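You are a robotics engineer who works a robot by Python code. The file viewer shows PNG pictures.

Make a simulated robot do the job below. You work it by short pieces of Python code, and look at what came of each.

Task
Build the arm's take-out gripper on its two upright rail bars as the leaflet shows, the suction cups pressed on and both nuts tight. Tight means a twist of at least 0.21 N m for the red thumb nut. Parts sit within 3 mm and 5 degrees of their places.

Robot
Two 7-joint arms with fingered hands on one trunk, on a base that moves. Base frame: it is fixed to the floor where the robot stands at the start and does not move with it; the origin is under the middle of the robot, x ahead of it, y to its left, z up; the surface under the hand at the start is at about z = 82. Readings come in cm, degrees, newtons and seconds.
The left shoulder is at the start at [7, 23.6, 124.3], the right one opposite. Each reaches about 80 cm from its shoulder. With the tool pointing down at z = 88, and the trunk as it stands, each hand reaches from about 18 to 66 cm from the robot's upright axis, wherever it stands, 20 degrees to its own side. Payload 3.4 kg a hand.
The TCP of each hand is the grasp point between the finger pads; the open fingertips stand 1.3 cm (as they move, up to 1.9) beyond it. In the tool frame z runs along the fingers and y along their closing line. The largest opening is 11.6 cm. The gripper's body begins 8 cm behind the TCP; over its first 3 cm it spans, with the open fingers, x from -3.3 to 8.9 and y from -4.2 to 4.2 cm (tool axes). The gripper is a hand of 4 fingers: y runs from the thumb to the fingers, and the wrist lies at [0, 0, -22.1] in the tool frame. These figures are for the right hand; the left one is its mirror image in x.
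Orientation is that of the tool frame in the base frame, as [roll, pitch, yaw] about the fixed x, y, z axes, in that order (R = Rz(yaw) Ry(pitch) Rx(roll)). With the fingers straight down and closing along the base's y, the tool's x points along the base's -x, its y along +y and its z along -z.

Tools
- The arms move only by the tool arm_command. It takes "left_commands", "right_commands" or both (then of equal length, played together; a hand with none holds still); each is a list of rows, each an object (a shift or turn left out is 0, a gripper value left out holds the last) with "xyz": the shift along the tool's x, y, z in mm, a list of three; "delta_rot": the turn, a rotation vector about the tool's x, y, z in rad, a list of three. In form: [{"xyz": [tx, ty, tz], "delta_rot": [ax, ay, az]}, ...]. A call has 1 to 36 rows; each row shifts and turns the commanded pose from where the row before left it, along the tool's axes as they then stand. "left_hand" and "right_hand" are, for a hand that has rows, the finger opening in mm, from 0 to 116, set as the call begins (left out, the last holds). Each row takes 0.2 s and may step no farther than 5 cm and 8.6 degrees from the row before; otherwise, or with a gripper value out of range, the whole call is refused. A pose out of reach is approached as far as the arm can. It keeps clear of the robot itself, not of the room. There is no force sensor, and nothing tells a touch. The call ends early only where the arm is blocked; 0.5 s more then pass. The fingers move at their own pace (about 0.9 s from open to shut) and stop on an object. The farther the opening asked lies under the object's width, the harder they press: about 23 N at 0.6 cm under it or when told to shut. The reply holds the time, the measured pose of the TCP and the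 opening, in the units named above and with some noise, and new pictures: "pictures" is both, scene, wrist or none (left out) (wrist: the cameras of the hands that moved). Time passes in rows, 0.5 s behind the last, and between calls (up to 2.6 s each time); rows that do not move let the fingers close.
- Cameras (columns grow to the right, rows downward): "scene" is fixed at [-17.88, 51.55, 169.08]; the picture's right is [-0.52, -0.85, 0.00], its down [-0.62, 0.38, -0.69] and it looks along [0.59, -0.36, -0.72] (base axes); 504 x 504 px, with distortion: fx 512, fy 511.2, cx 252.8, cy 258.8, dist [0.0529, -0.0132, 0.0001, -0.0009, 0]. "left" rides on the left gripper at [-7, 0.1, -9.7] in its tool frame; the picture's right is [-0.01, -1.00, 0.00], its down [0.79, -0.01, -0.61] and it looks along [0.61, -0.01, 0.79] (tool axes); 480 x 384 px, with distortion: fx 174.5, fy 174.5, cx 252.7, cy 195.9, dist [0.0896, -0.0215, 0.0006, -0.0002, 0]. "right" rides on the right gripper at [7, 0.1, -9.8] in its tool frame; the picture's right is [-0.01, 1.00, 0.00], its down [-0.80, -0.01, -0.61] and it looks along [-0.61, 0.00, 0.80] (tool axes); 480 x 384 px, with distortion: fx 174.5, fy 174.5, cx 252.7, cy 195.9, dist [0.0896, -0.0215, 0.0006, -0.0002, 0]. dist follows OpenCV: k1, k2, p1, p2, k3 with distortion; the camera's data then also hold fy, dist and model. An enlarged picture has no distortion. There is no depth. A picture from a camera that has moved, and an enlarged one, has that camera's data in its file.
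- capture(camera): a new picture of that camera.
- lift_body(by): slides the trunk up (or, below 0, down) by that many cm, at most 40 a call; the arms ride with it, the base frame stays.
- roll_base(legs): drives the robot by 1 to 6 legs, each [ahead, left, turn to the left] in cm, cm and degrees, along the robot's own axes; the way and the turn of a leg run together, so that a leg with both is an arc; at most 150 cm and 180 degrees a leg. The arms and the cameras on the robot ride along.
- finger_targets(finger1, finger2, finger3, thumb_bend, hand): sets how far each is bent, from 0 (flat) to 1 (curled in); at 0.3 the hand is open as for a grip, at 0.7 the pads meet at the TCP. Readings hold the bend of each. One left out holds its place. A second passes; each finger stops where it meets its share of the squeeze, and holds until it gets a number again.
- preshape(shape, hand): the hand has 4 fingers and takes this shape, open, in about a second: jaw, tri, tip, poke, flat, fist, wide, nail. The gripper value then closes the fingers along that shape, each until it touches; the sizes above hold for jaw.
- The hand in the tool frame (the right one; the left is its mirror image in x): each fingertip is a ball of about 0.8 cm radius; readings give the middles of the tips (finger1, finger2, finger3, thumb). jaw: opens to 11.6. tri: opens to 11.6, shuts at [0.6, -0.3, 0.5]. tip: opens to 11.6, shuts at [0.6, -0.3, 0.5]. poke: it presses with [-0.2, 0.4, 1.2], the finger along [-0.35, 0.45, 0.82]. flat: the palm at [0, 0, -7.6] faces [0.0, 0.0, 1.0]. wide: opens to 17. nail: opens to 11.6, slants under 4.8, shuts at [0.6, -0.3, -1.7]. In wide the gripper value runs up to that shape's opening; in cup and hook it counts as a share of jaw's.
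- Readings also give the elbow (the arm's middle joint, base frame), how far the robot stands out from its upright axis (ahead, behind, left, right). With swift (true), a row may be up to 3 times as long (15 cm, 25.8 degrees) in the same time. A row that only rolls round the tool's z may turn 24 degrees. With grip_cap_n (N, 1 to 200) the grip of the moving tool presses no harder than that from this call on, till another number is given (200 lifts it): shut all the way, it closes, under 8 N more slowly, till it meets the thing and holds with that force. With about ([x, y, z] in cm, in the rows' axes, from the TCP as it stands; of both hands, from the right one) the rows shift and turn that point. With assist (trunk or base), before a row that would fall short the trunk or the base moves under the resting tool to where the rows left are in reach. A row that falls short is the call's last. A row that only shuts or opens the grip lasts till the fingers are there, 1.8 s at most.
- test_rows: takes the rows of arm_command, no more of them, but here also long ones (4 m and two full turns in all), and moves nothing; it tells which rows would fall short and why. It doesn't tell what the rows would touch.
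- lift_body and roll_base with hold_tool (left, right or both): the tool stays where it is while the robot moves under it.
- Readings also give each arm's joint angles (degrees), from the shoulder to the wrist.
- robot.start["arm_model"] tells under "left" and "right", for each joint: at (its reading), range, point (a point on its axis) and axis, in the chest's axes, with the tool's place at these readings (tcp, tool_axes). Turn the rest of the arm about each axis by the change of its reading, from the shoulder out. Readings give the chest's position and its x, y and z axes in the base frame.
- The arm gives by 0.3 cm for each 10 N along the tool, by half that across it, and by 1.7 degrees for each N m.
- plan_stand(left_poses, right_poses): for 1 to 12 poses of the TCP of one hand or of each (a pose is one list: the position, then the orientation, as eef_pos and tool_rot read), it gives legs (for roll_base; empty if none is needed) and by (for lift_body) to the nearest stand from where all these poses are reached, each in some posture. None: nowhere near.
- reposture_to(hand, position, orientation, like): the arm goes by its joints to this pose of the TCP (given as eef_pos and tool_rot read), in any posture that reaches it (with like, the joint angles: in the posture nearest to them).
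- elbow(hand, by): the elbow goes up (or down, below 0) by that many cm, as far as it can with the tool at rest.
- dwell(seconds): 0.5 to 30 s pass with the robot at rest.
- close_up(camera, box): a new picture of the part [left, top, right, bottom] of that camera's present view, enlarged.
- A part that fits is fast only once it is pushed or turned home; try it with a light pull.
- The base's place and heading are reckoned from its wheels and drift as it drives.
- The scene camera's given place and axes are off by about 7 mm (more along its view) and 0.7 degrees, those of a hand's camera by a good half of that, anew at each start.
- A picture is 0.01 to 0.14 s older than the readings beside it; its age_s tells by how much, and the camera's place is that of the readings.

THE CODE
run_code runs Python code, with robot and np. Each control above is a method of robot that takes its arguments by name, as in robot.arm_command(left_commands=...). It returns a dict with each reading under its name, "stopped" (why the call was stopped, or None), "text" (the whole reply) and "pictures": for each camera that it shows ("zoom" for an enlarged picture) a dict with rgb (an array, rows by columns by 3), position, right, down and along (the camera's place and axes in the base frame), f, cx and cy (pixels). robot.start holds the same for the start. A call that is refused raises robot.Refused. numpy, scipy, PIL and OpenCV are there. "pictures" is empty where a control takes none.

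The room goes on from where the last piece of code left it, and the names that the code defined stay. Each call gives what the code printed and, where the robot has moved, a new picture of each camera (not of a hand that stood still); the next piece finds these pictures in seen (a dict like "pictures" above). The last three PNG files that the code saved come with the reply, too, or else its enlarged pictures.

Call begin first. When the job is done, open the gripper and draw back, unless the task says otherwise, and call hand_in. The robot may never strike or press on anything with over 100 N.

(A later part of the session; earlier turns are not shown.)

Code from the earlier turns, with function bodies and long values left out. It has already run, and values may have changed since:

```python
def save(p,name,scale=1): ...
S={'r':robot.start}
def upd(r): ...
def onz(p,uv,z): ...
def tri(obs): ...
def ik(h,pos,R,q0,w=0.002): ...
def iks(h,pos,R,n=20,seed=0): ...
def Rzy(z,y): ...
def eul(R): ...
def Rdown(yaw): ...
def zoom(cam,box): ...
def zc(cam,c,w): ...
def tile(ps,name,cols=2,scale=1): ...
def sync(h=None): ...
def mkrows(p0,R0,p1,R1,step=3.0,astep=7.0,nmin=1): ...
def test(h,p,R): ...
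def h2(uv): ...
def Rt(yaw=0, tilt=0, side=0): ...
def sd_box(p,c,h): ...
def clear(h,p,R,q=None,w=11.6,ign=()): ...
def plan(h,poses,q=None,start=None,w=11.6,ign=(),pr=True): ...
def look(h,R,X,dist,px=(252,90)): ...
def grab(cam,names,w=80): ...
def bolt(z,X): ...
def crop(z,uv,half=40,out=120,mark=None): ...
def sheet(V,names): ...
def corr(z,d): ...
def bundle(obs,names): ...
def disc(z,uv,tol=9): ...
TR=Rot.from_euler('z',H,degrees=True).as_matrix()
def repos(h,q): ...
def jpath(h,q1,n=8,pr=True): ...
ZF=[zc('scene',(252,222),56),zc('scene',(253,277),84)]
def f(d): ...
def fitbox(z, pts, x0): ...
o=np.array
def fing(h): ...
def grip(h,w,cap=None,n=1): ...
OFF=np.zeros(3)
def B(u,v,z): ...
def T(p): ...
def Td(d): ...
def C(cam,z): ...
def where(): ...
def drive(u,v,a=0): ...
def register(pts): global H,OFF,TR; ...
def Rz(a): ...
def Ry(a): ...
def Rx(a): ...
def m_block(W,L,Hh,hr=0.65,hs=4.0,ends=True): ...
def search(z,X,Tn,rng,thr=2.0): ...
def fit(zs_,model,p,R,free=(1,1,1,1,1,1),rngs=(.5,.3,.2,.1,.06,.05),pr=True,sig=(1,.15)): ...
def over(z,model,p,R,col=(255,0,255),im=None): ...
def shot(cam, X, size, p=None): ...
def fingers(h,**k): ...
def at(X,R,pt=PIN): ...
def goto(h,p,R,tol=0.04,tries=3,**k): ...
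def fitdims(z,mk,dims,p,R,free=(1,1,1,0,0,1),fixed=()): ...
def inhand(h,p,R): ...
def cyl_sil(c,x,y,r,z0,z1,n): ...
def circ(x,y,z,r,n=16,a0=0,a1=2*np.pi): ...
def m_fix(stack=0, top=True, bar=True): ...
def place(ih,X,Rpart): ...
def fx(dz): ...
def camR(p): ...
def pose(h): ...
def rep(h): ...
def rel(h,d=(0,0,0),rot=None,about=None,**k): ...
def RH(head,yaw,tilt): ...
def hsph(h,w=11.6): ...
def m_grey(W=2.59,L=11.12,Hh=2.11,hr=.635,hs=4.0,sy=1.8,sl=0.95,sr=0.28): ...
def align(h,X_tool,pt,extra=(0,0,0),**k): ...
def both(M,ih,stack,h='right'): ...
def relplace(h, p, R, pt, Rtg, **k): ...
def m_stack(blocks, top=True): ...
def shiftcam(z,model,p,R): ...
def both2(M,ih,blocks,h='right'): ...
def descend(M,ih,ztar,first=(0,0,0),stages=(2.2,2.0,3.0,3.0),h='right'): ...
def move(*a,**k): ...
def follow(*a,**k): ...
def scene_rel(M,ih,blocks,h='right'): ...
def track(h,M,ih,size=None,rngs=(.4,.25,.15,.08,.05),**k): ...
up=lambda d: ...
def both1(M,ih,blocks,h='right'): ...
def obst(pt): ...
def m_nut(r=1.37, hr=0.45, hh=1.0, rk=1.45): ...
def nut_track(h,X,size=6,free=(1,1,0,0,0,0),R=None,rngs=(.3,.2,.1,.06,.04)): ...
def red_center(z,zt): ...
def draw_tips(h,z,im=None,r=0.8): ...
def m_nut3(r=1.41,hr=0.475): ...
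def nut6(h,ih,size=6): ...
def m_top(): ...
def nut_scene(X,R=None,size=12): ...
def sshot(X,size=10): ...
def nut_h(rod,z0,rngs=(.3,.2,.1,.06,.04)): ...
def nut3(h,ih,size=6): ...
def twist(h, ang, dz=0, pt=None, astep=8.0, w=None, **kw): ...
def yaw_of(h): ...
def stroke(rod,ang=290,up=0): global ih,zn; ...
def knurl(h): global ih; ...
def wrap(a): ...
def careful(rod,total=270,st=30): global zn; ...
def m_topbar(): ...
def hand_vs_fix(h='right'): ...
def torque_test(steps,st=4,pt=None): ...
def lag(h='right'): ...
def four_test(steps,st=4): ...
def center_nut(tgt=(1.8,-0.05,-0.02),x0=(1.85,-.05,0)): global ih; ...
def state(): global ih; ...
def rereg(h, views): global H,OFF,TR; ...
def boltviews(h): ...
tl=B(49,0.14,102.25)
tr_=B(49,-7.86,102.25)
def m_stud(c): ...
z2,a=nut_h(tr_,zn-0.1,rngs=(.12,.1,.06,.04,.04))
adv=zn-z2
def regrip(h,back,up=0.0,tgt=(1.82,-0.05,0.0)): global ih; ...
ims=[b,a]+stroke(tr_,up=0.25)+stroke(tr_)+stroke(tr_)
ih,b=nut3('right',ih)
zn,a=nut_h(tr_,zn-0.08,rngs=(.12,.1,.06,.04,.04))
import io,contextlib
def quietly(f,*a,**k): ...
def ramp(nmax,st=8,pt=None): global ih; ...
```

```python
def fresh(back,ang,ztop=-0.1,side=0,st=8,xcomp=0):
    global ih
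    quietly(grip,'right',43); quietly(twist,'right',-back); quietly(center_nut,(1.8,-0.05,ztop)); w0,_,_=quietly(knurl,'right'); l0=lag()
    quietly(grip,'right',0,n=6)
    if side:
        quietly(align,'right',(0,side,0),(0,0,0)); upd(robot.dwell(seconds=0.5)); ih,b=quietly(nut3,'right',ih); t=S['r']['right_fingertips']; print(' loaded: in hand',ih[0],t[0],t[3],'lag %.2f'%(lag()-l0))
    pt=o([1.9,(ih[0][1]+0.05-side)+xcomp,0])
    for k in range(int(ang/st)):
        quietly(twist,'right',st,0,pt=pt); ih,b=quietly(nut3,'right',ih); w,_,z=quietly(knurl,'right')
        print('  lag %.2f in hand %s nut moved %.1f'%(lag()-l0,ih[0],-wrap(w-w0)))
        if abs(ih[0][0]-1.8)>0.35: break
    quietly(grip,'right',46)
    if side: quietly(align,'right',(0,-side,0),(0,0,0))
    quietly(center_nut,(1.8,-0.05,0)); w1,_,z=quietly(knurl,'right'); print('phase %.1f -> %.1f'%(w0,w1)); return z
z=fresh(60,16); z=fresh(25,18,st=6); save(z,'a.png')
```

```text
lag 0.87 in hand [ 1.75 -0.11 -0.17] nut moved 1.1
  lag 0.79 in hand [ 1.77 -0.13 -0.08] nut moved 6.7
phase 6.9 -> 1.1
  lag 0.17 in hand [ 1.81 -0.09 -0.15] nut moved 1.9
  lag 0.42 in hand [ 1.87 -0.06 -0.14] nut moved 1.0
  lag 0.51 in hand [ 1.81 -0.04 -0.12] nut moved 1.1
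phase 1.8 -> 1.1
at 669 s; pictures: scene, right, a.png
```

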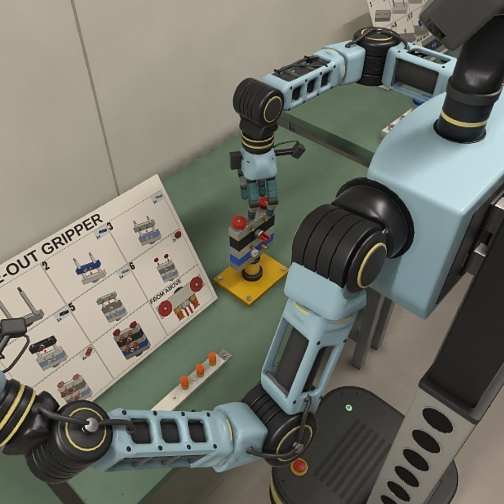

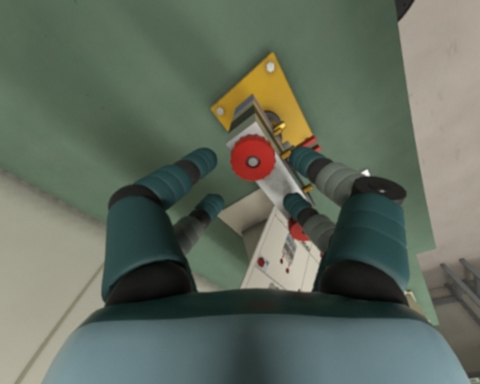

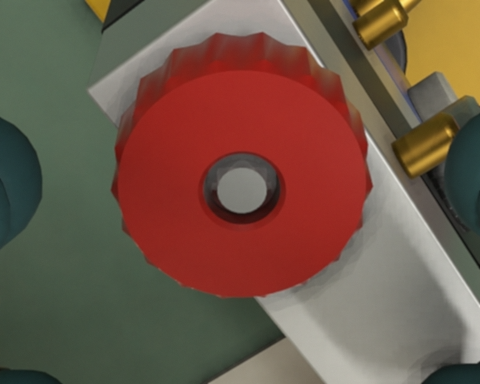

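```python
z=fresh(21,16)
zn,a=nut_h(tr_,102.2)
rel('right',(0,0,4),step=1.3); rel('right',(0,8,0),step=2.5); print(yaw_of('right'))
ph,Rh=pose('right'); X=red_center(shot('right',tl,9),102.19+OFF[2]); ih,b=nut3('right',(inhand('right',X,TR)[0],ih[1]))
align('right',ih[0],(1.8,-0.05,0.0),step=1); center_nut()
for back in(0,27,23,30):
    z=fresh(back,16) if back else fresh(1,16)
save(z,'a.png')
```

```text
lag 0.38 in hand [ 1.8  -0.11 -0.05] nut moved 2.4
  lag 0.53 in hand [ 1.78 -0.09 -0.06] nut moved 2.0
phase 2.5 -> 0.9
  nut top z 102.21 side 0.04
right at [ 49.92  -6.48 106.29] err [ 0.15 -0.04  0.85] [0.16 0.04 0.09] q [ 91.  11. -83. 100.  92. -96. -62.]
right at [ 49.86   1.58 106.42] err [0.09 0.02 0.97] [ 0.12 -0.01  0.02] q [ 93.  -6. -84.  82.  92. -96. -62.]
59.956289979448
  in hand [ 1.71 -0.03  4.08] at [ 49.03   0.1  102.34]
right at [ 49.92   1.76 102.15] err [0.12 0.11 0.79] [ 0.14 -0.07  0.09] q [ 88.  -6. -88.  82.  88. -92. -62.]
  in hand [ 1.92  0.06 -0.17] at [ 48.9    0.14 102.29]
  in hand [ 1.76 -0.09  0.05] at [ 48.97   0.13 102.29]
  in hand [ 1.88 -0.07 -0.14] at [ 49.01   0.12 102.13]
  lag 0.55 in hand [ 1.81 -0.04 -0.14] nut moved 0.1
  lag 0.81 in hand [ 1.83 -0.05 -0.12] nut moved 5.4
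phase 18.9 -> 14.3
  lag 0.53 in hand [ 1.77 -0.02 -0.11] nut moved 0.6
  lag 0.48 in hand [ 1.76 -0.03 -0.14] nut moved 0.6
phase 14.3 -> 13.8
  lag 0.74 in hand [ 1.81  0.   -0.1 ] nut moved 0.6
  lag 0.49 in hand [ 1.82  0.   -0.04] nut moved 8.6
phase 13.7 -> 6.0
  lag 0.12 in hand [ 1.77 -0.1  -0.12] nut moved 0.2
  lag 0.17 in hand [ 1.85 -0.1  -0.09] nut moved 0.6
phase 5.8 -> 5.5
at 730 s; pictures: scene, right, a.png
```

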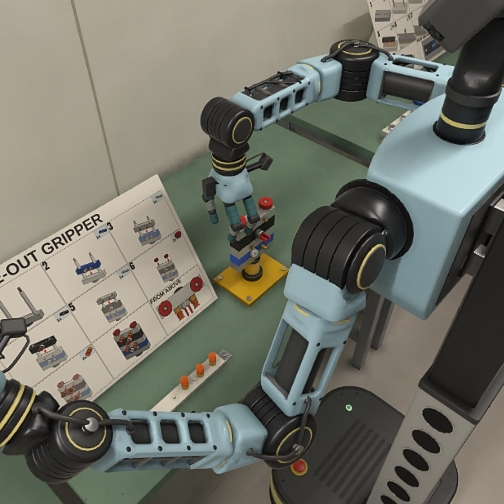

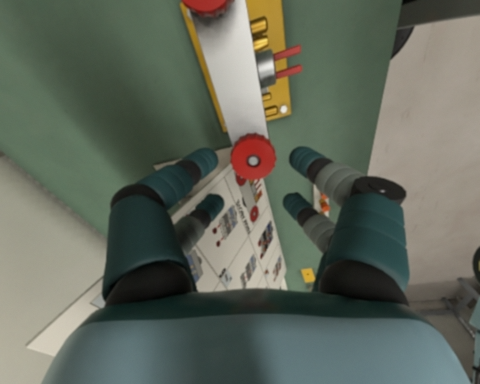

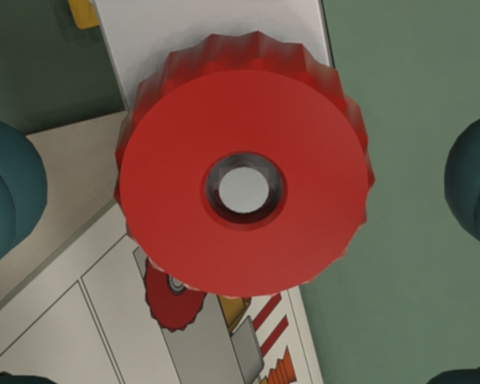

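```python
rel('right',(0,0,9),step=2); sync()
follow('right',[(B(50,-10,113),Rt(30,0)),(B(50,-16,114),Rt(0,0))])
zt=C('scene',ZF[0]); sc=C('scene',robot.start['pictures']['scene'])
for uv in[(212,355.5),(199.6,367),(184.3,379),(147.6,417.5)]: print(T(onz(sc,uv,86.5)))
import copy
def with_stand(u,v,z=124.3):
    r=copy.copy(S['r']); r['chest position']=list(B(u,v,z)); r['chest axes']=TR.T.tolist(); return r
keep=S['r']
PF=o([1.9,0,0.5])  # left hand: far pair
for st in[(-3,-8),(-6,-14),(0,-16),(-8,-4)]:
    S['r']=with_stand(*st); print('stand',st)
    q=o([-33.,85,42,116,-67,89,24])
    q=plan('left',[at(B(40,19,96),Rt(90,0),PF),at(B(40,19,86),Rt(90,0),PF),at(B(40,35,86),Rt(90,0),PF),at(B(40,20,98),Rt(90,0),PF),at(B(40,8,99),Rt(90,45),PF),at(B(41,-2,99.5),Rt(90,90),PF),at(B(45,-5.8,99.5),Rt(90,90),PF),at(B(45,-5.8,94.3),Rt(90,90),PF)],q=q,start=at(B(40,19,96),Rt(90,0),PF),w=3,ign=('front','fixture'))
S['r']=keep
```

```text
right at [ 49.49   2.   111.18] err [0.18 0.18 0.69] [-0.15  0.08  0.05] q [  97.   -8.  -79.   79.   95. -101.  -79.]
right at [ 49.74 -16.23 113.83] err [-0.26 -0.23 -0.17] [ 0.31 -0.14  0.14] q [ 102.   30.  -81.  111.  105. -100.   -8.]
[38.55 19.11 86.52]
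[38.47 22.46 86.52]
[38.71 26.1  86.52]
[37.85 35.44 86.52]
stand (-3, -8)
[40.  20.9 96.5] err 0.00 (np.float64(13.1), 'leaflet') [-58. 120.  42. 112. -82.  66.  44.] elbow [ 18.  38. 131.]
[40.  20.9 86.5] err 0.00 (np.float64(3.1), 'table') [-65. 135.  27. 105. -80.  43.  45.] elbow [ 23.  34. 130.]
[40.  36.9 86.5] err 0.00 (np.float64(3.1), 'table') [-63. 116.  23.  90. -74.  49.  13.] elbow [ 17.  40. 128.]
[40.  21.9 98.5] err 0.00 (np.float64(6.1), 'table') [-45. 126.  28. 112. -73.  61.  40.] elbow [ 18.  37. 135.]
[39.65  9.9  99.35] err 0.63 (np.float64(14.5), 'table') [ -61.  132.   37.  143. -152.   68.  114.] elbow [ 22.  35. 132.]
[40.5 -0.1 99.5] err 14.67 (np.float64(12.4), 'table') [ -65.  146.   49.  143. -163.   91.  125.] elbow [ 26.  29. 133.]
[44.5 -3.9 99.5] err 15.53 (np.float64(11.4), 'leaflet') [ -65.  146.   51.  140. -163.   85.  122.] elbow [ 26.  29. 133.]
[44.5 -3.9 94.3] err 18.72 (np.float64(7.2), 'table') [ -65.  146.   47.  138. -163.   81.  124.] elbow [ 26.  29. 133.]
stand (-6, -14)
[40.  20.9 96.5] err 0.00 (np.float64(13.1), 'leaflet') [-59. 118.  41. 101. -79.  67.  30.] elbow [ 14.  33. 130.]
[40.  20.9 86.5] err 0.00 (np.float64(3.1), 'table') [-65. 134.  23.  93. -69.  43.  28.] elbow [ 20.  28. 130.]
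[40.  36.9 86.5] err 0.04 (np.float64(3.1), 'table') [-65. 135.   2.  71. -30.  41. -18.] elbow [ 20.  29. 130.]
[40.  21.9 98.5] err 0.00 (np.float64(6.1), 'table') [-38. 146.   3. 101. -41.  45.  11.] elbow [ 17.  25. 141.]
[39.65  9.9  99.35] err 0.00 (np.float64(14.5), 'table') [ -47.  121.   22.  140. -155.   54.  105.] elbow [ 13.  32. 133.]
[40.5 -0.1 99.5] err 13.41 (np.float64(12.4), 'table') [ -65.  146.   45.  141. -163.   94.  128.] elbow [ 23.  23. 132.]
[44.5 -3.9 99.5] err 13.75 (np.float64(11.4), 'leaflet') [ -65.  146.   47.  135. -163.   85.  124.] elbow [ 23.  23. 133.]
[44.5 -3.9 94.3] err 16.89 (np.float64(7.2), 'table') [ -65.  146.   43.  133. -163.   80.  126.] elbow [ 23.  23. 132.]
stand (0, -16)
[40.  20.9 96.5] err 0.00 (np.float64(13.1), 'leaflet') [-48. 103.  34. 114. -88.  73.  32.] elbow [ 14.  34. 128.]
[40.  20.9 86.5] err 0.00 (np.float64(3.1), 'table') [-65. 113.  31. 107. -91.  53.  35.] elbow [ 18.  32. 127.]
[40.  36.9 86.5] err 0.00 (np.float64(3.1), 'table') [-65. 103.  30.  83. -79.  56.  -0.] elbow [ 15.  34. 125.]
[40.  21.9 98.5] err 0.00 (np.float64(6.1), 'table') [-48.  99.  38. 114. -88.  78.  30.] elbow [ 13.  34. 127.]
[39.65  9.9  99.35] err 3.79 (np.float64(14.5), 'table') [ -65.   96.   38.  143. -157.   57.   82.] elbow [ 12.  35. 124.]
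[40.5 -0.1 99.5] err 14.45 (np.float64(12.4), 'table') [ -65.  146.   43.  143. -163.   96.  130.] elbow [ 29.  21. 132.]
[44.5 -3.9 99.5] err 13.71 (np.float64(11.4), 'leaflet') [ -65.  146.   46.  143. -163.   94.  128.] elbow [ 29.  21. 133.]
[44.5 -3.9 94.3] err 16.87 (np.float64(7.2), 'table') [ -65.  146.   42.  142. -163.   90.  129.] elbow [ 29.  21. 132.]
stand (-8, -4)
[40.  20.9 96.5] err 0.00 (np.float64(13.1), 'leaflet') [-65. 134.  47. 100. -76.  64.  43.] elbow [ 18.  38. 131.]
[40.  20.9 86.5] err 1.74 (np.float64(3.1), 'table') [-65. 146.  26.  97. -67.  40.  41.] elbow [ 21.  34. 132.]
[40.  36.9 86.5] err 0.22 (np.float64(3.1), 'table') [-65. 138.  14.  82. -50.  41.   7.] elbow [ 19.  37. 130.]
[40.  21.9 98.5] err 0.00 (np.float64(6.1), 'table') [-48. 146.  24. 100. -55.  52.  33.] elbow [ 18.  34. 138.]
[39.65  9.9  99.35] err 0.00 (np.float64(14.5), 'table') [ -60.  146.   40.  132. -144.   62.  120.] elbow [ 20.  33. 134.]
[40.5 -0.1 99.5] err 15.57 (np.float64(12.4), 'table') [ -65.  146.   51.  138. -163.   84.  122.] elbow [ 21.  33. 133.]
[44.5 -3.9 99.5] err 17.18 (np.float64(11.4), 'leaflet') [ -65.  146.   52.  132. -163.   76.  119.] elbow [ 21.  33. 133.]
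[44.5 -3.9 94.3] err 20.27 (np.float64(7.2), 'table') [ -65.  146.   49.  131. -163.   72.  121.] elbow [ 21.  33. 133.]
at 734 s; pictures: scene, right
```

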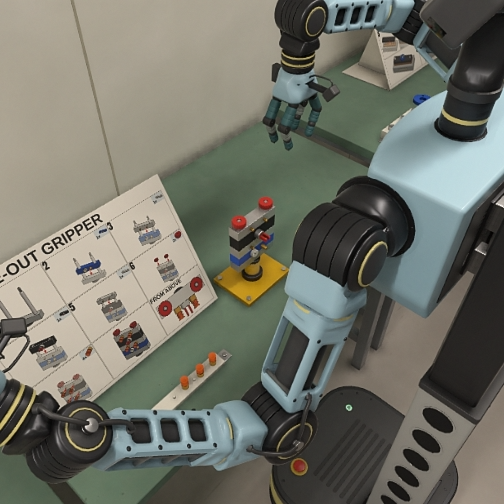

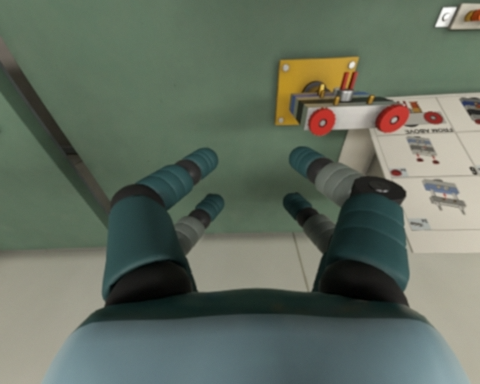

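```python
cups=[(38.55,19.1),(38.5,22.5),(38.7,26.1),(37.9,35.4)]
def cup_path(cv,sv,sz):
    return [at(B(45,sv,sz),Rt(90,90),PF),at(B(40,sv,sz),Rt(90,90),PF),at(B(38,4,100),Rt(90,70),PF),at(B(38,12,99),Rt(90,35),PF),at(B(38.5,cv,95),Rt(90,0),PF),at(B(38.5,cv,86),Rt(90,0),PF)]
for st in[(-10,-20,124),(-8,-22,118),(-6,-24,120),(-10,-16,116)]:
    S['r']=with_stand(*st); print('stand',st)
    P_=cup_path(26,-5.8,94.3); sols=iks('left',*P_[0],n=14)
    sols=[s for s in sols if s[2][2]<112][:1]
    for m,q,e in sols:
        q=plan('left',P_+[at(B(38,35.4,86),Rt(90,0),PF)],q=q,start=P_[0],w=3,ign=('front','fixture'))
S['r']=keep
```

```text
stand (-10, -20, 124)
[44.5 -3.9 94.3] err 0.00 (np.float64(7.2), 'table') [ 35.  45. -84. 104. -56. -68. -68.] elbow [  9.  21. 107.]
[39.5 -3.9 94.3] err 0.00 (np.float64(7.2), 'table') [ 31.  48. -86. 112. -59. -74. -69.] elbow [  7.  22. 107.]
[ 37.53   5.9  100.17] err 0.00 (np.float64(11.4), 'table') [ 40.  81. -79. 139. -22. -59. -80.] elbow [  2.  30. 119.]
[37.71 13.9  99.41] err 0.00 (np.float64(14.8), 'table') [  54.   88.  -67.  127.   55.  -55. -130.] elbow [  0.  31. 123.]
[38.5 27.9 95.5] err 0.63 (np.float64(12.1), 'table') [  85.   71.  -95.   79.   90.  -80. -171.] elbow [  8.  28. 123.]
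[38.5 27.9 86.5] err 1.08 (np.float64(3.1), 'table') [  77.   66. -100.   73.   90.  -67. -171.] elbow [ 10.  27. 120.]
[38.  37.3 86.5] err 5.90 (np.float64(3.1), 'table') [  86.   70. -114.   71.   90.  -61. -171.] elbow [  8.  28. 122.]
stand (-8, -22, 118)
[44.5 -3.9 94.3] err 0.00 (np.float64(7.2), 'table') [  62.   53. -109.  120.  -43.  -79.  -65.] elbow [ 15.  22. 109.]
[39.5 -3.9 94.3] err 0.00 (np.float64(7.2), 'table') [  59.   56. -112.  128.  -48.  -85.  -67.] elbow [ 13.  23. 108.]
[ 37.53   5.9  100.17] err 2.43 (np.float64(11.4), 'table') [  87.   91. -117.  143.  -14.  -52.  -82.] elbow [  1.  29. 117.]
[37.71 13.9  99.41] err 0.25 (np.float64(14.8), 'table') [  99.   96. -100.  131.   67.  -62. -139.] elbow [ -1.  29. 118.]
[38.5 27.9 95.5] err 1.28 (np.float64(12.1), 'table') [  94.   77.  -96.   84.   90.  -88. -171.] elbow [  8.  28. 118.]
[38.5 27.9 86.5] err 1.35 (np.float64(3.1), 'table') [  86.   74. -102.   81.   90.  -74. -171.] elbow [  9.  27. 117.]
[38.  37.3 86.5] err 6.46 (np.float64(3.1), 'table') [ 105.   77. -126.   78.   90.  -67. -171.] elbow [  7.  28. 119.]
stand (-6, -24, 120)
[44.5 -3.9 94.3] err 0.00 (np.float64(7.2), 'table') [  55.   57. -107.  120.  -50.  -78.  -63.] elbow [ 14.  21. 110.]
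[39.5 -3.9 94.3] err 0.00 (np.float64(7.2), 'table') [  52.   61. -110.  127.  -55.  -84.  -64.] elbow [ 13.  22. 110.]
[ 37.53   5.9  100.17] err 2.39 (np.float64(11.4), 'table') [  74.   98. -112.  143.  -26.  -47.  -75.] elbow [ -1.  27. 119.]
[37.71 13.9  99.41] err 0.67 (np.float64(14.8), 'table') [  83.  103.  -89.  133.   66.  -56. -142.] elbow [ -2.  27. 120.]
[38.5 27.9 95.5] err 2.09 (np.float64(12.1), 'table') [ 101.   81. -106.   87.   90.  -84. -171.] elbow [  8.  26. 121.]
[38.5 27.9 86.5] err 2.10 (np.float64(3.1), 'table') [  91.   78. -111.   83.   90.  -69. -171.] elbow [  9.  26. 119.]
[38.  37.3 86.5] err 7.19 (np.float64(3.1), 'table') [ 111.   78. -138.   80.   90.  -62. -171.] elbow [  8.  26. 121.]
stand (-10, -16, 116)
[44.5 -3.9 94.3] err 0.00 (np.float64(7.2), 'table') [  66.   41. -108.  116.  -35.  -84.  -70.] elbow [ 17.  24. 106.]
[39.5 -3.9 94.3] err 0.00 (np.float64(7.2), 'table') [  64.   43. -110.  124.  -39.  -91.  -72.] elbow [ 16.  24. 106.]
[ 37.53   5.9  100.17] err 1.95 (np.float64(11.4), 'table') [  92.   72. -115.  143.   -2.  -70.  -82.] elbow [  7.  33. 115.]
[37.71 13.9  99.41] err 0.05 (np.float64(14.8), 'table') [ 107.   84. -104.  132.   66.  -68. -127.] elbow [  2.  34. 117.]
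[38.5 27.9 95.5] err 0.00 (np.float64(12.1), 'table') [ 104.   70. -105.   85.   95.  -89. -166.] elbow [  8.  32. 118.]
[38.5 27.9 86.5] err 0.00 (np.float64(3.1), 'table') [  94.   69. -109.   83.   94.  -75. -166.] elbow [  9.  32. 116.]
[38.  37.3 86.5] err 3.54 (np.float64(3.1), 'table') [  93.   74. -107.   78.   90.  -75. -171.] elbow [  7.  33. 116.]
at 734 s; pictures: none, as the robot has not moved
```

```python
def cup_path(cv,sv,sz,y=-90):
    return [at(B(45,sv,sz),Rt(y,90),PF),at(B(40,sv,sz),Rt(y,90),PF),at(B(39,6,98),Rt(y,70),PF),at(B(38,14,97),Rt(y,35),PF),at(B(38.5,cv,93),Rt(y,0),PF),at(B(38.5,cv,86),Rt(y,0),PF)]
for st in[(-10,-18,124),(-8,-14,124),(-12,-14,124)]:
    S['r']=with_stand(*st); print('stand',st)
    P_=cup_path(26,-5.8,94.3); q,e=ik('left',*P_[0],o([20,30,-50,100,-50,-50,100.]))
    q=plan('left',P_+[at(B(38,35.4,86),Rt(-90,0),PF)],q=q,start=P_[0],w=3,ign=('front','fixture'))
    q=plan('left',cup_path(35,-1.9,99.5)[::-1],q=q,start=at(B(38,35.4,86),Rt(-90,0),PF),w=3,ign=('front','fixture'))
S['r']=keep
```

```text
stand (-10, -18, 124)
[44.5 -7.7 94.3] err 0.00 (np.float64(7.2), 'table') [ 15.  29. -59. 100. -66. -57.  97.] elbow [  5.  16. 100.]
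[39.5 -7.7 94.3] err 0.00 (np.float64(7.2), 'table') [  9.  32. -61. 108. -70. -61.  97.] elbow [  2.  18. 100.]
[38.53  4.1  98.17] err 0.00 (np.float64(9.3), 'table') [ 10.  64. -49. 134. -24. -60.  85.] elbow [  1.  29. 111.]
[37.71 12.1  97.41] err 0.00 (np.float64(12.8), 'table') [ 25.  78. -39. 129.  46. -64.  53.] elbow [  2.  32. 118.]
[38.5 24.1 93.5] err 0.00 (np.float64(10.1), 'table') [ 44.  62. -42.  85.  69. -93.  14.] elbow [  8.  29. 115.]
[38.5 24.1 86.5] err 0.00 (np.float64(3.1), 'table') [ 39.  58. -45.  79.  66. -85.  12.] elbow [  9.  28. 113.]
[38.  33.5 86.5] err 0.00 (np.float64(3.1), 'table') [ 41.  60. -43.  63.  69. -82.  -5.] elbow [  8.  28. 114.]
[38.5 33.1 86.5] err 0.00 (np.float64(3.1), 'table') [ 42.  59. -43.  62.  68. -82.  -5.] elbow [  9.  28. 114.]
[38.5 33.1 93.5] err 0.00 (np.float64(10.1), 'table') [ 46.  63. -41.  69.  70. -91.  -2.] elbow [  8.  29. 116.]
[37.71 12.1  97.41] err 0.00 (np.float64(10.6), 'table') [ 26.  78. -40. 129.  46. -63.  53.] elbow [  2.  32. 118.]
[38.53  4.1  98.17] err 0.00 (np.float64(12.8), 'table') [  9.  63. -47. 134. -24. -60.  84.] elbow [  1.  29. 110.]
[39.5 -3.8 99.5] err 0.00 (np.float64(12.4), 'table') [ 10.  43. -58. 121. -61. -62.  92.] elbow [  2.  22. 103.]
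[44.5 -3.8 99.5] err 0.00 (np.float64(11.4), 'leaflet') [ 16.  39. -56. 113. -56. -57.  92.] elbow [  5.  21. 103.]
stand (-8, -14, 124)
[44.5 -7.7 94.3] err 0.00 (np.float64(7.2), 'table') [ 14.  23. -62.  99. -69. -61.  95.] elbow [ 7. 18. 99.]
[39.5 -7.7 94.3] err 0.00 (np.float64(7.2), 'table') [  9.  26. -65. 107. -73. -65.  94.] elbow [ 4. 19. 99.]
[38.53  4.1  98.17] err 0.00 (np.float64(9.3), 'table') [  8.  55. -51. 136. -29. -67.  79.] elbow [  3.  31. 107.]
[37.71 12.1  97.41] err 0.00 (np.float64(12.8), 'table') [ 21.  71. -36. 134.  39. -72.  57.] elbow [  5.  35. 115.]
[38.5 24.1 93.5] err 0.00 (np.float64(10.1), 'table') [ 37.  62. -37.  95.  68. -95.  22.] elbow [  9.  33. 114.]
[38.5 24.1 86.5] err 0.00 (np.float64(3.1), 'table') [ 33.  58. -41.  89.  64. -87.  20.] elbow [  9.  32. 112.]
[38.  33.5 86.5] err 0.00 (np.float64(3.1), 'table') [ 32.  63. -38.  78.  69. -83.   5.] elbow [  8.  33. 114.]
[38.5 33.1 86.5] err 0.00 (np.float64(3.1), 'table') [ 33.  62. -38.  77.  68. -83.   5.] elbow [  8.  33. 113.]
[38.5 33.1 93.5] err 0.00 (np.float64(10.1), 'table') [ 37.  67. -35.  83.  71. -92.   7.] elbow [  8.  34. 116.]
[37.71 12.1  97.41] err 0.00 (np.float64(10.6), 'table') [ 21.  71. -36. 134.  39. -73.  57.] elbow [  5.  35. 115.]
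[38.53  4.1  98.17] err 0.00 (np.float64(12.8), 'table') [  7.  55. -50. 136. -29. -66.  78.] elbow [  3.  31. 107.]
[39.5 -3.8 99.5] err 0.00 (np.float64(12.4), 'table') [ 10.  36. -62. 121. -64. -66.  88.] elbow [  4.  24. 101.]
[44.5 -3.8 99.5] err 0.00 (np.float64(11.4), 'leaflet') [ 15.  33. -60. 113. -59. -62.  88.] elbow [  7.  22. 101.]
stand (-12, -14, 124)
[44.5 -7.7 94.3] err 0.00 (np.float64(7.2), 'table') [ 19.  20. -61.  92. -66. -57.  96.] elbow [  5.  17. 100.]
[39.5 -7.7 94.3] err 0.00 (np.float64(7.2), 'table') [ 14.  24. -63. 101. -69. -62.  94.] elbow [ 2. 18. 99.]
[38.53  4.1  98.17] err 0.00 (np.float64(9.3), 'table') [ 14.  52. -51. 130. -24. -64.  76.] elbow [  1.  30. 106.]
[37.71 12.1  97.41] err 0.00 (np.float64(12.8), 'table') [ 28.  63. -39. 126.  40. -74.  51.] elbow [  3.  33. 113.]
[38.5 24.1 93.5] err 0.00 (np.float64(10.1), 'table') [ 45.  54. -41.  83.  64. -97.  17.] elbow [  9.  30. 113.]
[38.5 24.1 86.5] err 0.00 (np.float64(3.1), 'table') [ 40.  51. -43.  77.  61. -88.  15.] elbow [  9.  29. 111.]
[38.  33.5 86.5] err 0.00 (np.float64(3.1), 'table') [ 42.  55. -41.  65.  64. -85.  -0.] elbow [  8.  31. 113.]
[38.5 33.1 86.5] err 0.00 (np.float64(3.1), 'table') [ 43.  53. -41.  64.  63. -85.  -0.] elbow [  8.  30. 112.]
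[38.5 33.1 93.5] err 0.00 (np.float64(10.1), 'table') [ 47.  58. -39.  71.  66. -94.   2.] elbow [  8.  32. 115.]
[37.71 12.1  97.41] err 0.00 (np.float64(10.6), 'table') [ 27.  63. -38. 126.  40. -75.  51.] elbow [  3.  33. 113.]
[38.53  4.1  98.17] err 0.00 (np.float64(12.8), 'table') [ 12.  50. -48. 130. -24. -63.  74.] elbow [  0.  29. 106.]
[39.5 -3.8 99.5] err 0.00 (np.float64(12.4), 'table') [ 13.  33. -59. 115. -60. -62.  87.] elbow [  2.  22. 101.]
[44.5 -3.8 99.5] err 0.00 (np.float64(11.4), 'leaflet') [ 19.  29. -57. 106. -57. -57.  88.] elbow [  5.  21. 101.]
at 734 s; pictures: none, as the robot has not moved
```

```python
follow('right',[(B(52,-36,118),Rt(0,0))])
drive(-10,-17,-0.3)
q1,e=ik('left',*at(B(33,22,103),Rt(-90,15),PF),o([40,60,-40,95,60,-95,20.])); print(q1,e)
JP=jpath('left',q1,n=8)
```

```text
right at [ 51.64 -35.99 117.51] err [-0.36  0.01 -0.49] [ 0.39 -0.06  0.21] q [ 102.   63.  -74.  114.  106. -111.  -36.]
at [-10.54 -17.22   0.24] []
[ 39.1   86.93 -36.65 120.24  81.21 -80.65  32.38] 0.001128261775273997
[ 23.47  47.58 139.24] [0.47 0.29 0.8 ] elbow [ -3.  22. 102.] (np.float64(31.7), 'table')
[ 29.89  42.96 143.66] [0.48 0.27 0.8 ] elbow [ -0.  25. 104.] (np.float64(30.9), 'table')
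[ 37.3   37.16 144.67] [0.61 0.23 0.7 ] elbow [  2.  27. 107.] (np.float64(31.3), 'table')
[ 44.36  30.25 141.46] [0.8  0.14 0.48] elbow [  3.  29. 110.] (np.float64(28.2), 'leaflet')
[ 48.84  23.73 133.76] [0.92 0.02 0.13] elbow [  3.  31. 114.] (np.float64(22.1), 'leaflet')
[ 48.76  19.62 122.86] [ 0.87 -0.05 -0.3 ] elbow [  3.  32. 117.] (np.float64(19.3), 'leaflet')
[ 43.2   18.78 111.66] [ 0.62 -0.05 -0.7 ] elbow [  2.  33. 120.] (np.float64(16.8), 'fixture')
[ 32.87  20.1  103.48] [ 0.18 -0.04 -0.94] elbow [ -0.  34. 123.] (np.float64(17.7), 'fixture')
at 738 s; pictures: scene, right, left
```

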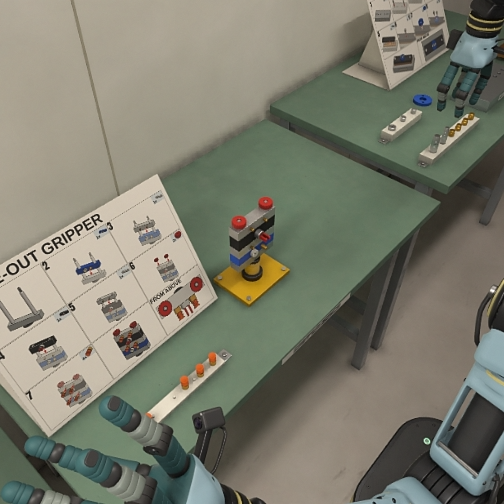

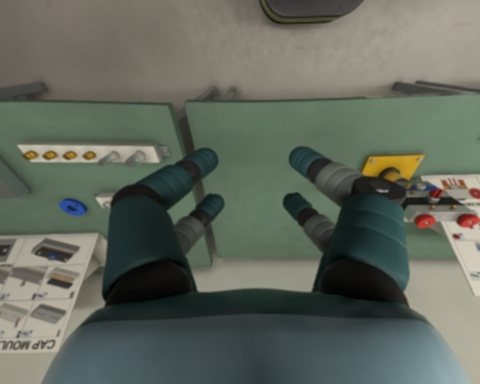

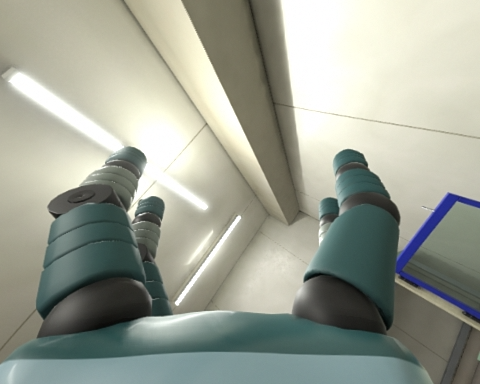

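```python
q0=o(S['r']['left_joint angles'])
for f_ in(3/8,6/8,1): repos('left',q0+(q1-q0)*f_)
```

```text
left at [ 37.16  37.11 144.41] err [-0.14 -0.05 -0.25] [0.2  0.02 0.05] q [ 10.  47.  34. 115.  -9. -14.  76.]
left at [ 48.7   19.45 122.9 ] err [-0.03 -0.16  0.06] [ 0.08 -0.2   0.02] q [ 31.  79. -16. 119.  46. -49.  56.]
left at [ 32.91  19.84 103.63] err [-0.11 -0.14 -0.03] [-0.11 -0.13  0.03] q [ 28.  87. -26. 121.  80. -80.  33.]
at 744 s; pictures: scene, left
```

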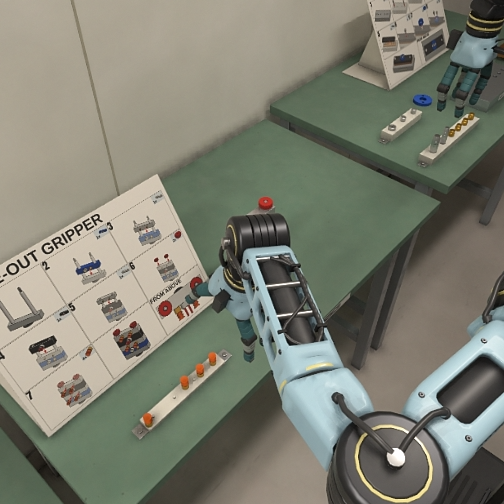

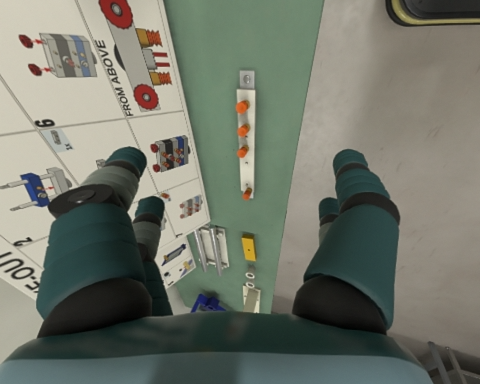

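```python
fingers('left',finger1=0.22,thumb_bend=0.22,finger2=0.57,finger3=0.57)
pc=B(38.55,19.1,86.5); CV=[]
for P_ in[at(pc+[0,0,9],Rt(-90,0),PF),at(pc+[0,0,3.5],Rt(-90,0),PF)]:
    plan('left',[P_],w=15); move('left',*P_); CV.append(shot('left',pc-[0,0,1.5],8))
CV.append(sshot(pc-[0,0,1.5],8))
tile(CV,'a.png',3,1.2)
```

```text
fingers w 13.1 bend [0.23, 0.5, 0.5, 0.26] [[-1.97, 7.33, 0.24], [1.88, 3.54, 0.65], [1.88, -3.59, 0.75], [-1.88, -7.24, 0.1]]
[38.55 17.2  96.  ] err 0.00 (np.float64(8.9), 'leaflet') [  46.   55.  -42.   92.   66. -100.   25.] elbow [ 10.  28. 114.]
left at [38.52 17.29 96.06] err [-0.03  0.09  0.06] [0.19 0.11 0.22] q [  44.   54.  -38.   93.   64. -102.   25.]
[38.55 17.2  90.5 ] err 0.00 (np.float64(6.1), 'leaflet') [ 39.  52. -41.  89.  61. -94.  23.] elbow [ 10.  27. 112.]
left at [38.43 17.45 90.45] err [-0.12  0.25 -0.05] [0.31 0.18 0.24] q [ 39.  52. -40.  90.  61. -94.  23.]
at 748 s; pictures: scene, left, a.png
```

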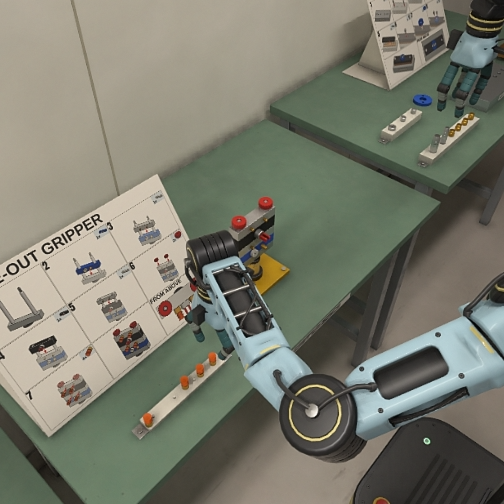

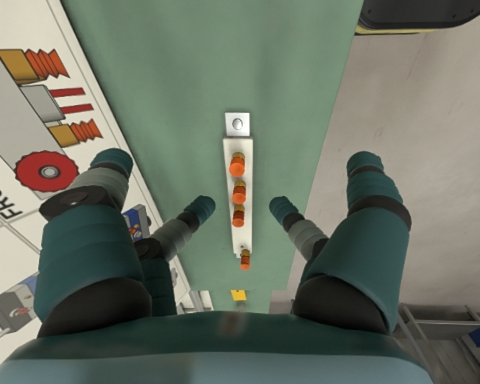

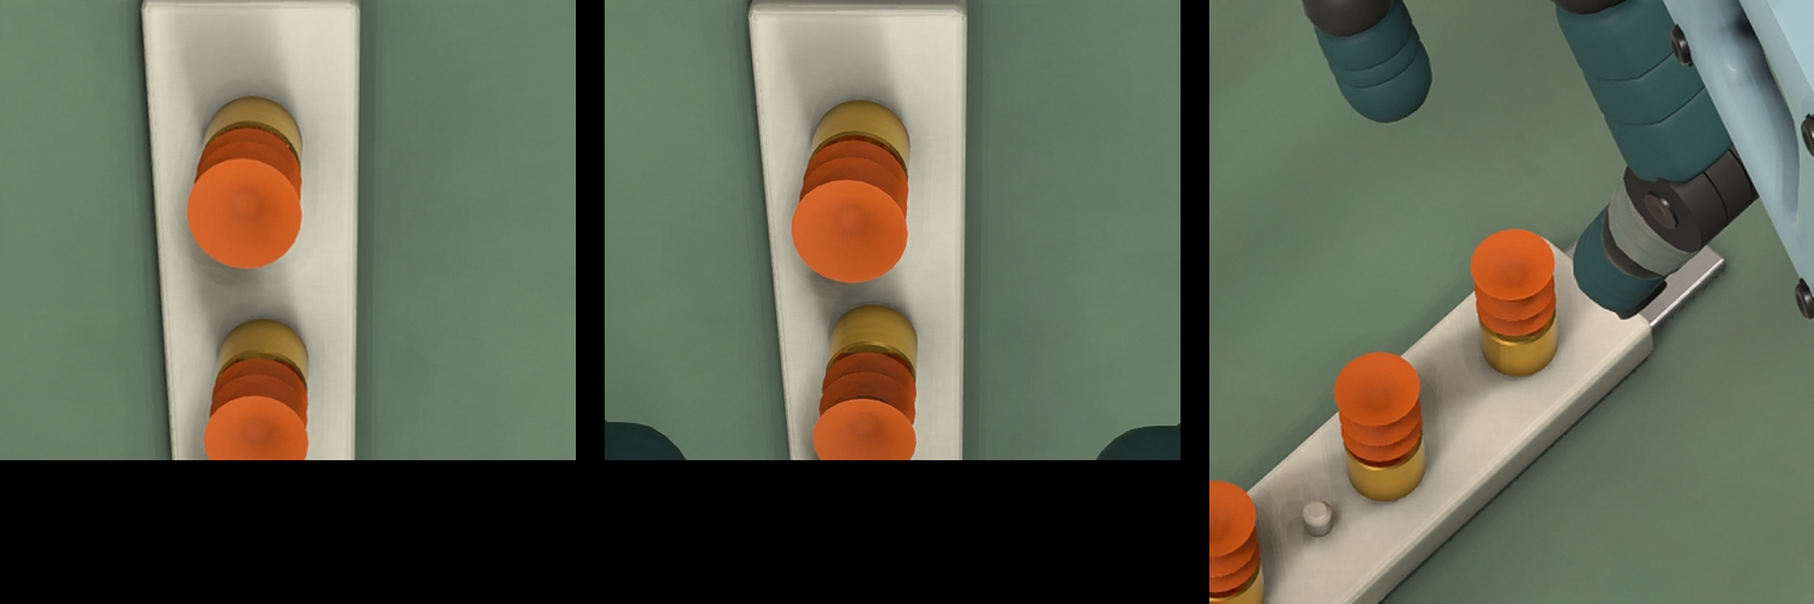

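```python
def m_cup(rl=0.75,rc=0.72,L=3.0,lc=1.1,lip=True):
    # origin: lip centre, z toward the lip
    def g(c):
        a=np.arctan2(c[1],c[0])
        E=circ(0,0,0,rl,28) if lip else []
        E+=cyl_sil(c,0,0,rc,-L+0.1,-L+lc-0.1,6)
        E+=circ(0,0,-L,rc,14,a-1.3,a+1.5)
        return E
    return g
X,e=tri([(CV[0],(244.5/1.2,213/1.2)),(CV[1],((849.5-605)/1.2,231/1.2))]); print(T(X),e)
Xs=onz(CV[2],((1512.5-1210)/1.2,264/1.2),X[2]); print('scene',T(Xs))
for z in CV[:2]:
    p,_=fit([z],m_cup(),X,TR.copy(),free=(1,1,0,0,0,0),rngs=(.3,.2,.1))
    d,p,_=fitdims(z,m_cup,[.75,.72,3.0,1.1],p,TR.copy(),free=(1,1,0,0,0,0),fixed=(3,))
i1=over(z,m_cup(*d),p,TR)
z=CV[2]; ps,_=fit([z],m_cup(),Xs,TR.copy(),free=(1,1,0,0,0,0),rngs=(.3,.2,.1)); ds,ps,_=fitdims(z,m_cup,[.75,.72,3.0,1.1],ps,TR.copy(),free=(1,1,0,0,0,0),fixed=(3,))
tile([i1,over(z,m_cup(*ds),ps,TR)],'a.png',2,1.5); upd(robot.dwell(seconds=0.5)); fing('left')
```

```text
[39.08 18.31 86.37] [0.0, 0.0]
scene [38.5  19.13 86.37]
fit [39.12 18.31 86.37] rpy [0. 0. 0.] med res 0.017 inl 0.62 60
dims [0.73 0.67 3.32 1.1 ] [39.1  18.32 86.37] [0. 0. 0.] med 0.002
fit [39.11 18.33 86.37] rpy [0. 0. 0.] med res 0.018 inl 0.66 59
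dims [0.72 0.67 2.99 1.1 ] [39.08 18.33 86.37] [0. 0. 0.] med 0.003
fit [38.49 19.13 86.37] rpy [0. 0. 0.] med res 0.010 inl 0.76 59
dims [0.74 0.68 3.07 1.1 ] [38.49 19.13 86.37] [0. 0. 0.] med 0.003
fingers w 13.11 bend [0.23, 0.56, 0.56, 0.26] [[-1.97, 7.33, 0.24], [1.9, 2.82, 0.6], [1.93, -2.8, 0.45], [-1.88, -7.24, 0.1]]
at 749 s; pictures: scene, a.png
```

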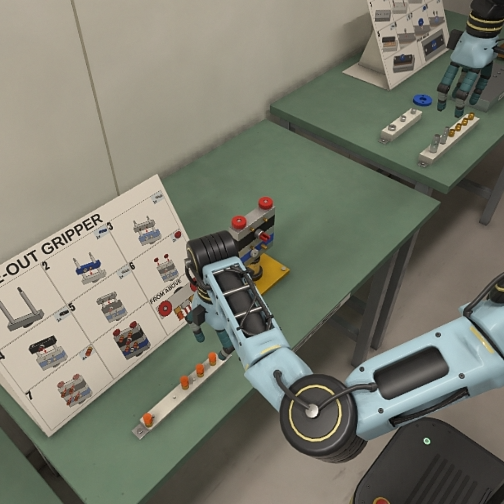

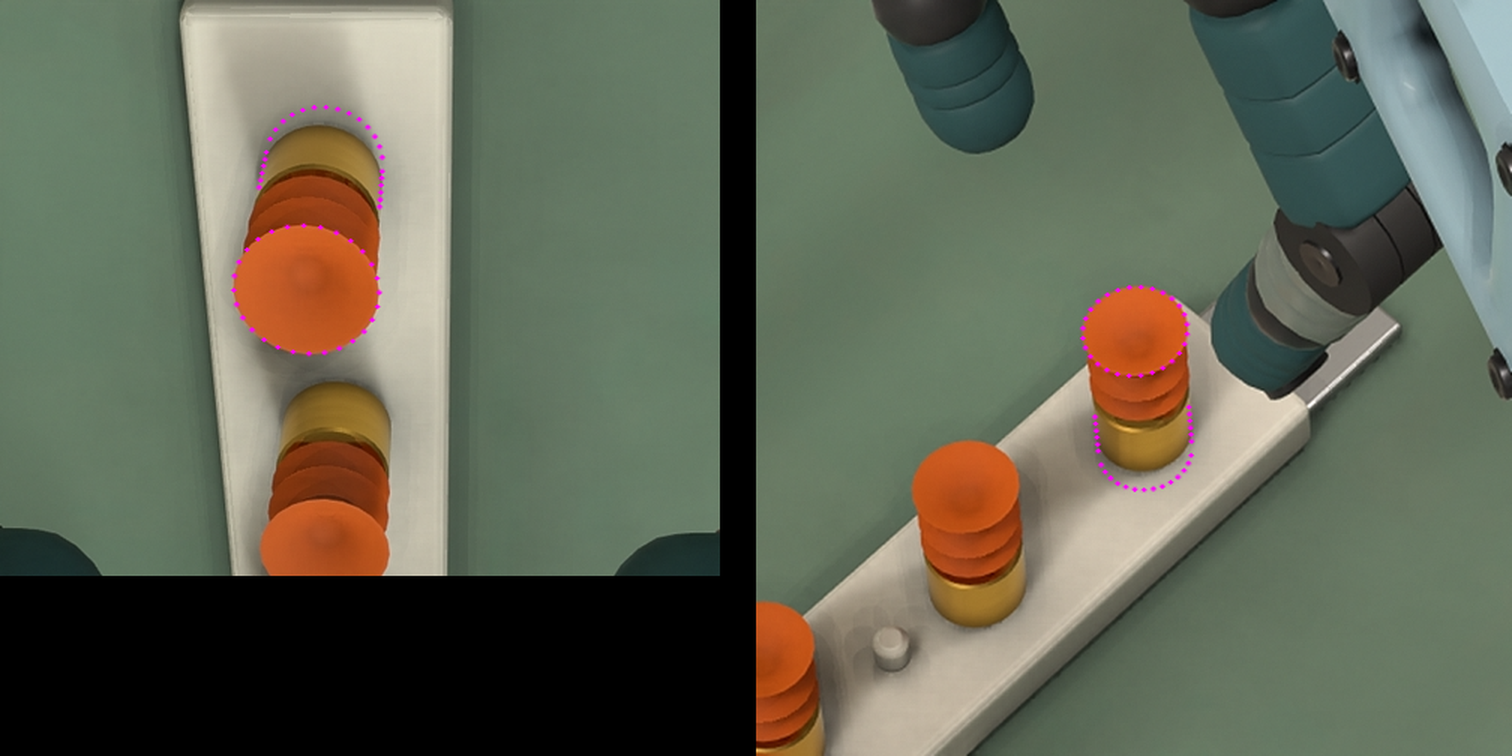

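```python
for z,p0 in((CV[0],X),(CV[1],X),(CV[2],ps)):
    d,p,_=fitdims(z,m_cup,[.73,.68,2.6,1.1],p0,TR.copy(),free=(1,1,0,0,0,0),fixed=(3,))
pc1=X.copy()
RP=Rt(-90,90)
path=[at(B(38.5,17,96),Rt(-90,5),PF),at(B(38,13,97.5),Rt(-90,35),PF),at(B(38,6,98),Rt(-90,70),PF),at(B(38,-2,96),RP,PF),at(B(40,-3.86,96.8),RP,PF)]
sync(); plan('left',path,w=13); follow('left',path)
za=shot('left',B(47.5,-3.86,96.5),16); zs=sshot(B(47,-3.86,96.5),14)
tile([za,zs],'a.png',2,1.8)
```

```text
dims [0.73 0.68 2.54 1.1 ] [39.09 18.32 86.37] [0. 0. 0.] med 0.002
dims [0.72 0.67 2.49 1.1 ] [39.08 18.33 86.37] [0. 0. 0.] med 0.002
dims [0.74 0.68 2.59 1.1 ] [38.49 19.13 86.37] [0. 0. 0.] med 0.003
[38.46 15.1  96.5 ] err 0.00 (np.float64(10.2), 'fixture') [ 41.  54. -37. 100.  63. -98.  29.] elbow [  9.  28. 113.]
[37.71 11.1  97.91] err 0.00 (np.float64(7.4), 'fixture') [ 20.  69. -32. 128.  42. -70.  50.] elbow [  2.  31. 115.]
[37.53  4.1  98.17] err 0.00 (np.float64(5.8), 'fixture') [ -0.  57. -40. 134. -27. -58.  78.] elbow [ -2.  28. 108.]
[37.5 -3.9 96. ] err 0.00 (np.float64(5.4), 'front') [  1.  37. -54. 115. -72. -58.  96.] elbow [ -2.  21. 101.]
[39.5  -5.76 96.8 ] err 0.00 (np.float64(3.9), 'front') [  5.  32. -54. 112. -69. -57.  93.] elbow [ -0.  19. 101.]
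left at [39.74 -5.73 97.19] err [0.24 0.03 0.39] [-0.04  0.29 -0.32] q [  3.  32. -52. 113. -69. -55.  91.]
at 753 s; pictures: scene, left, a.png
```

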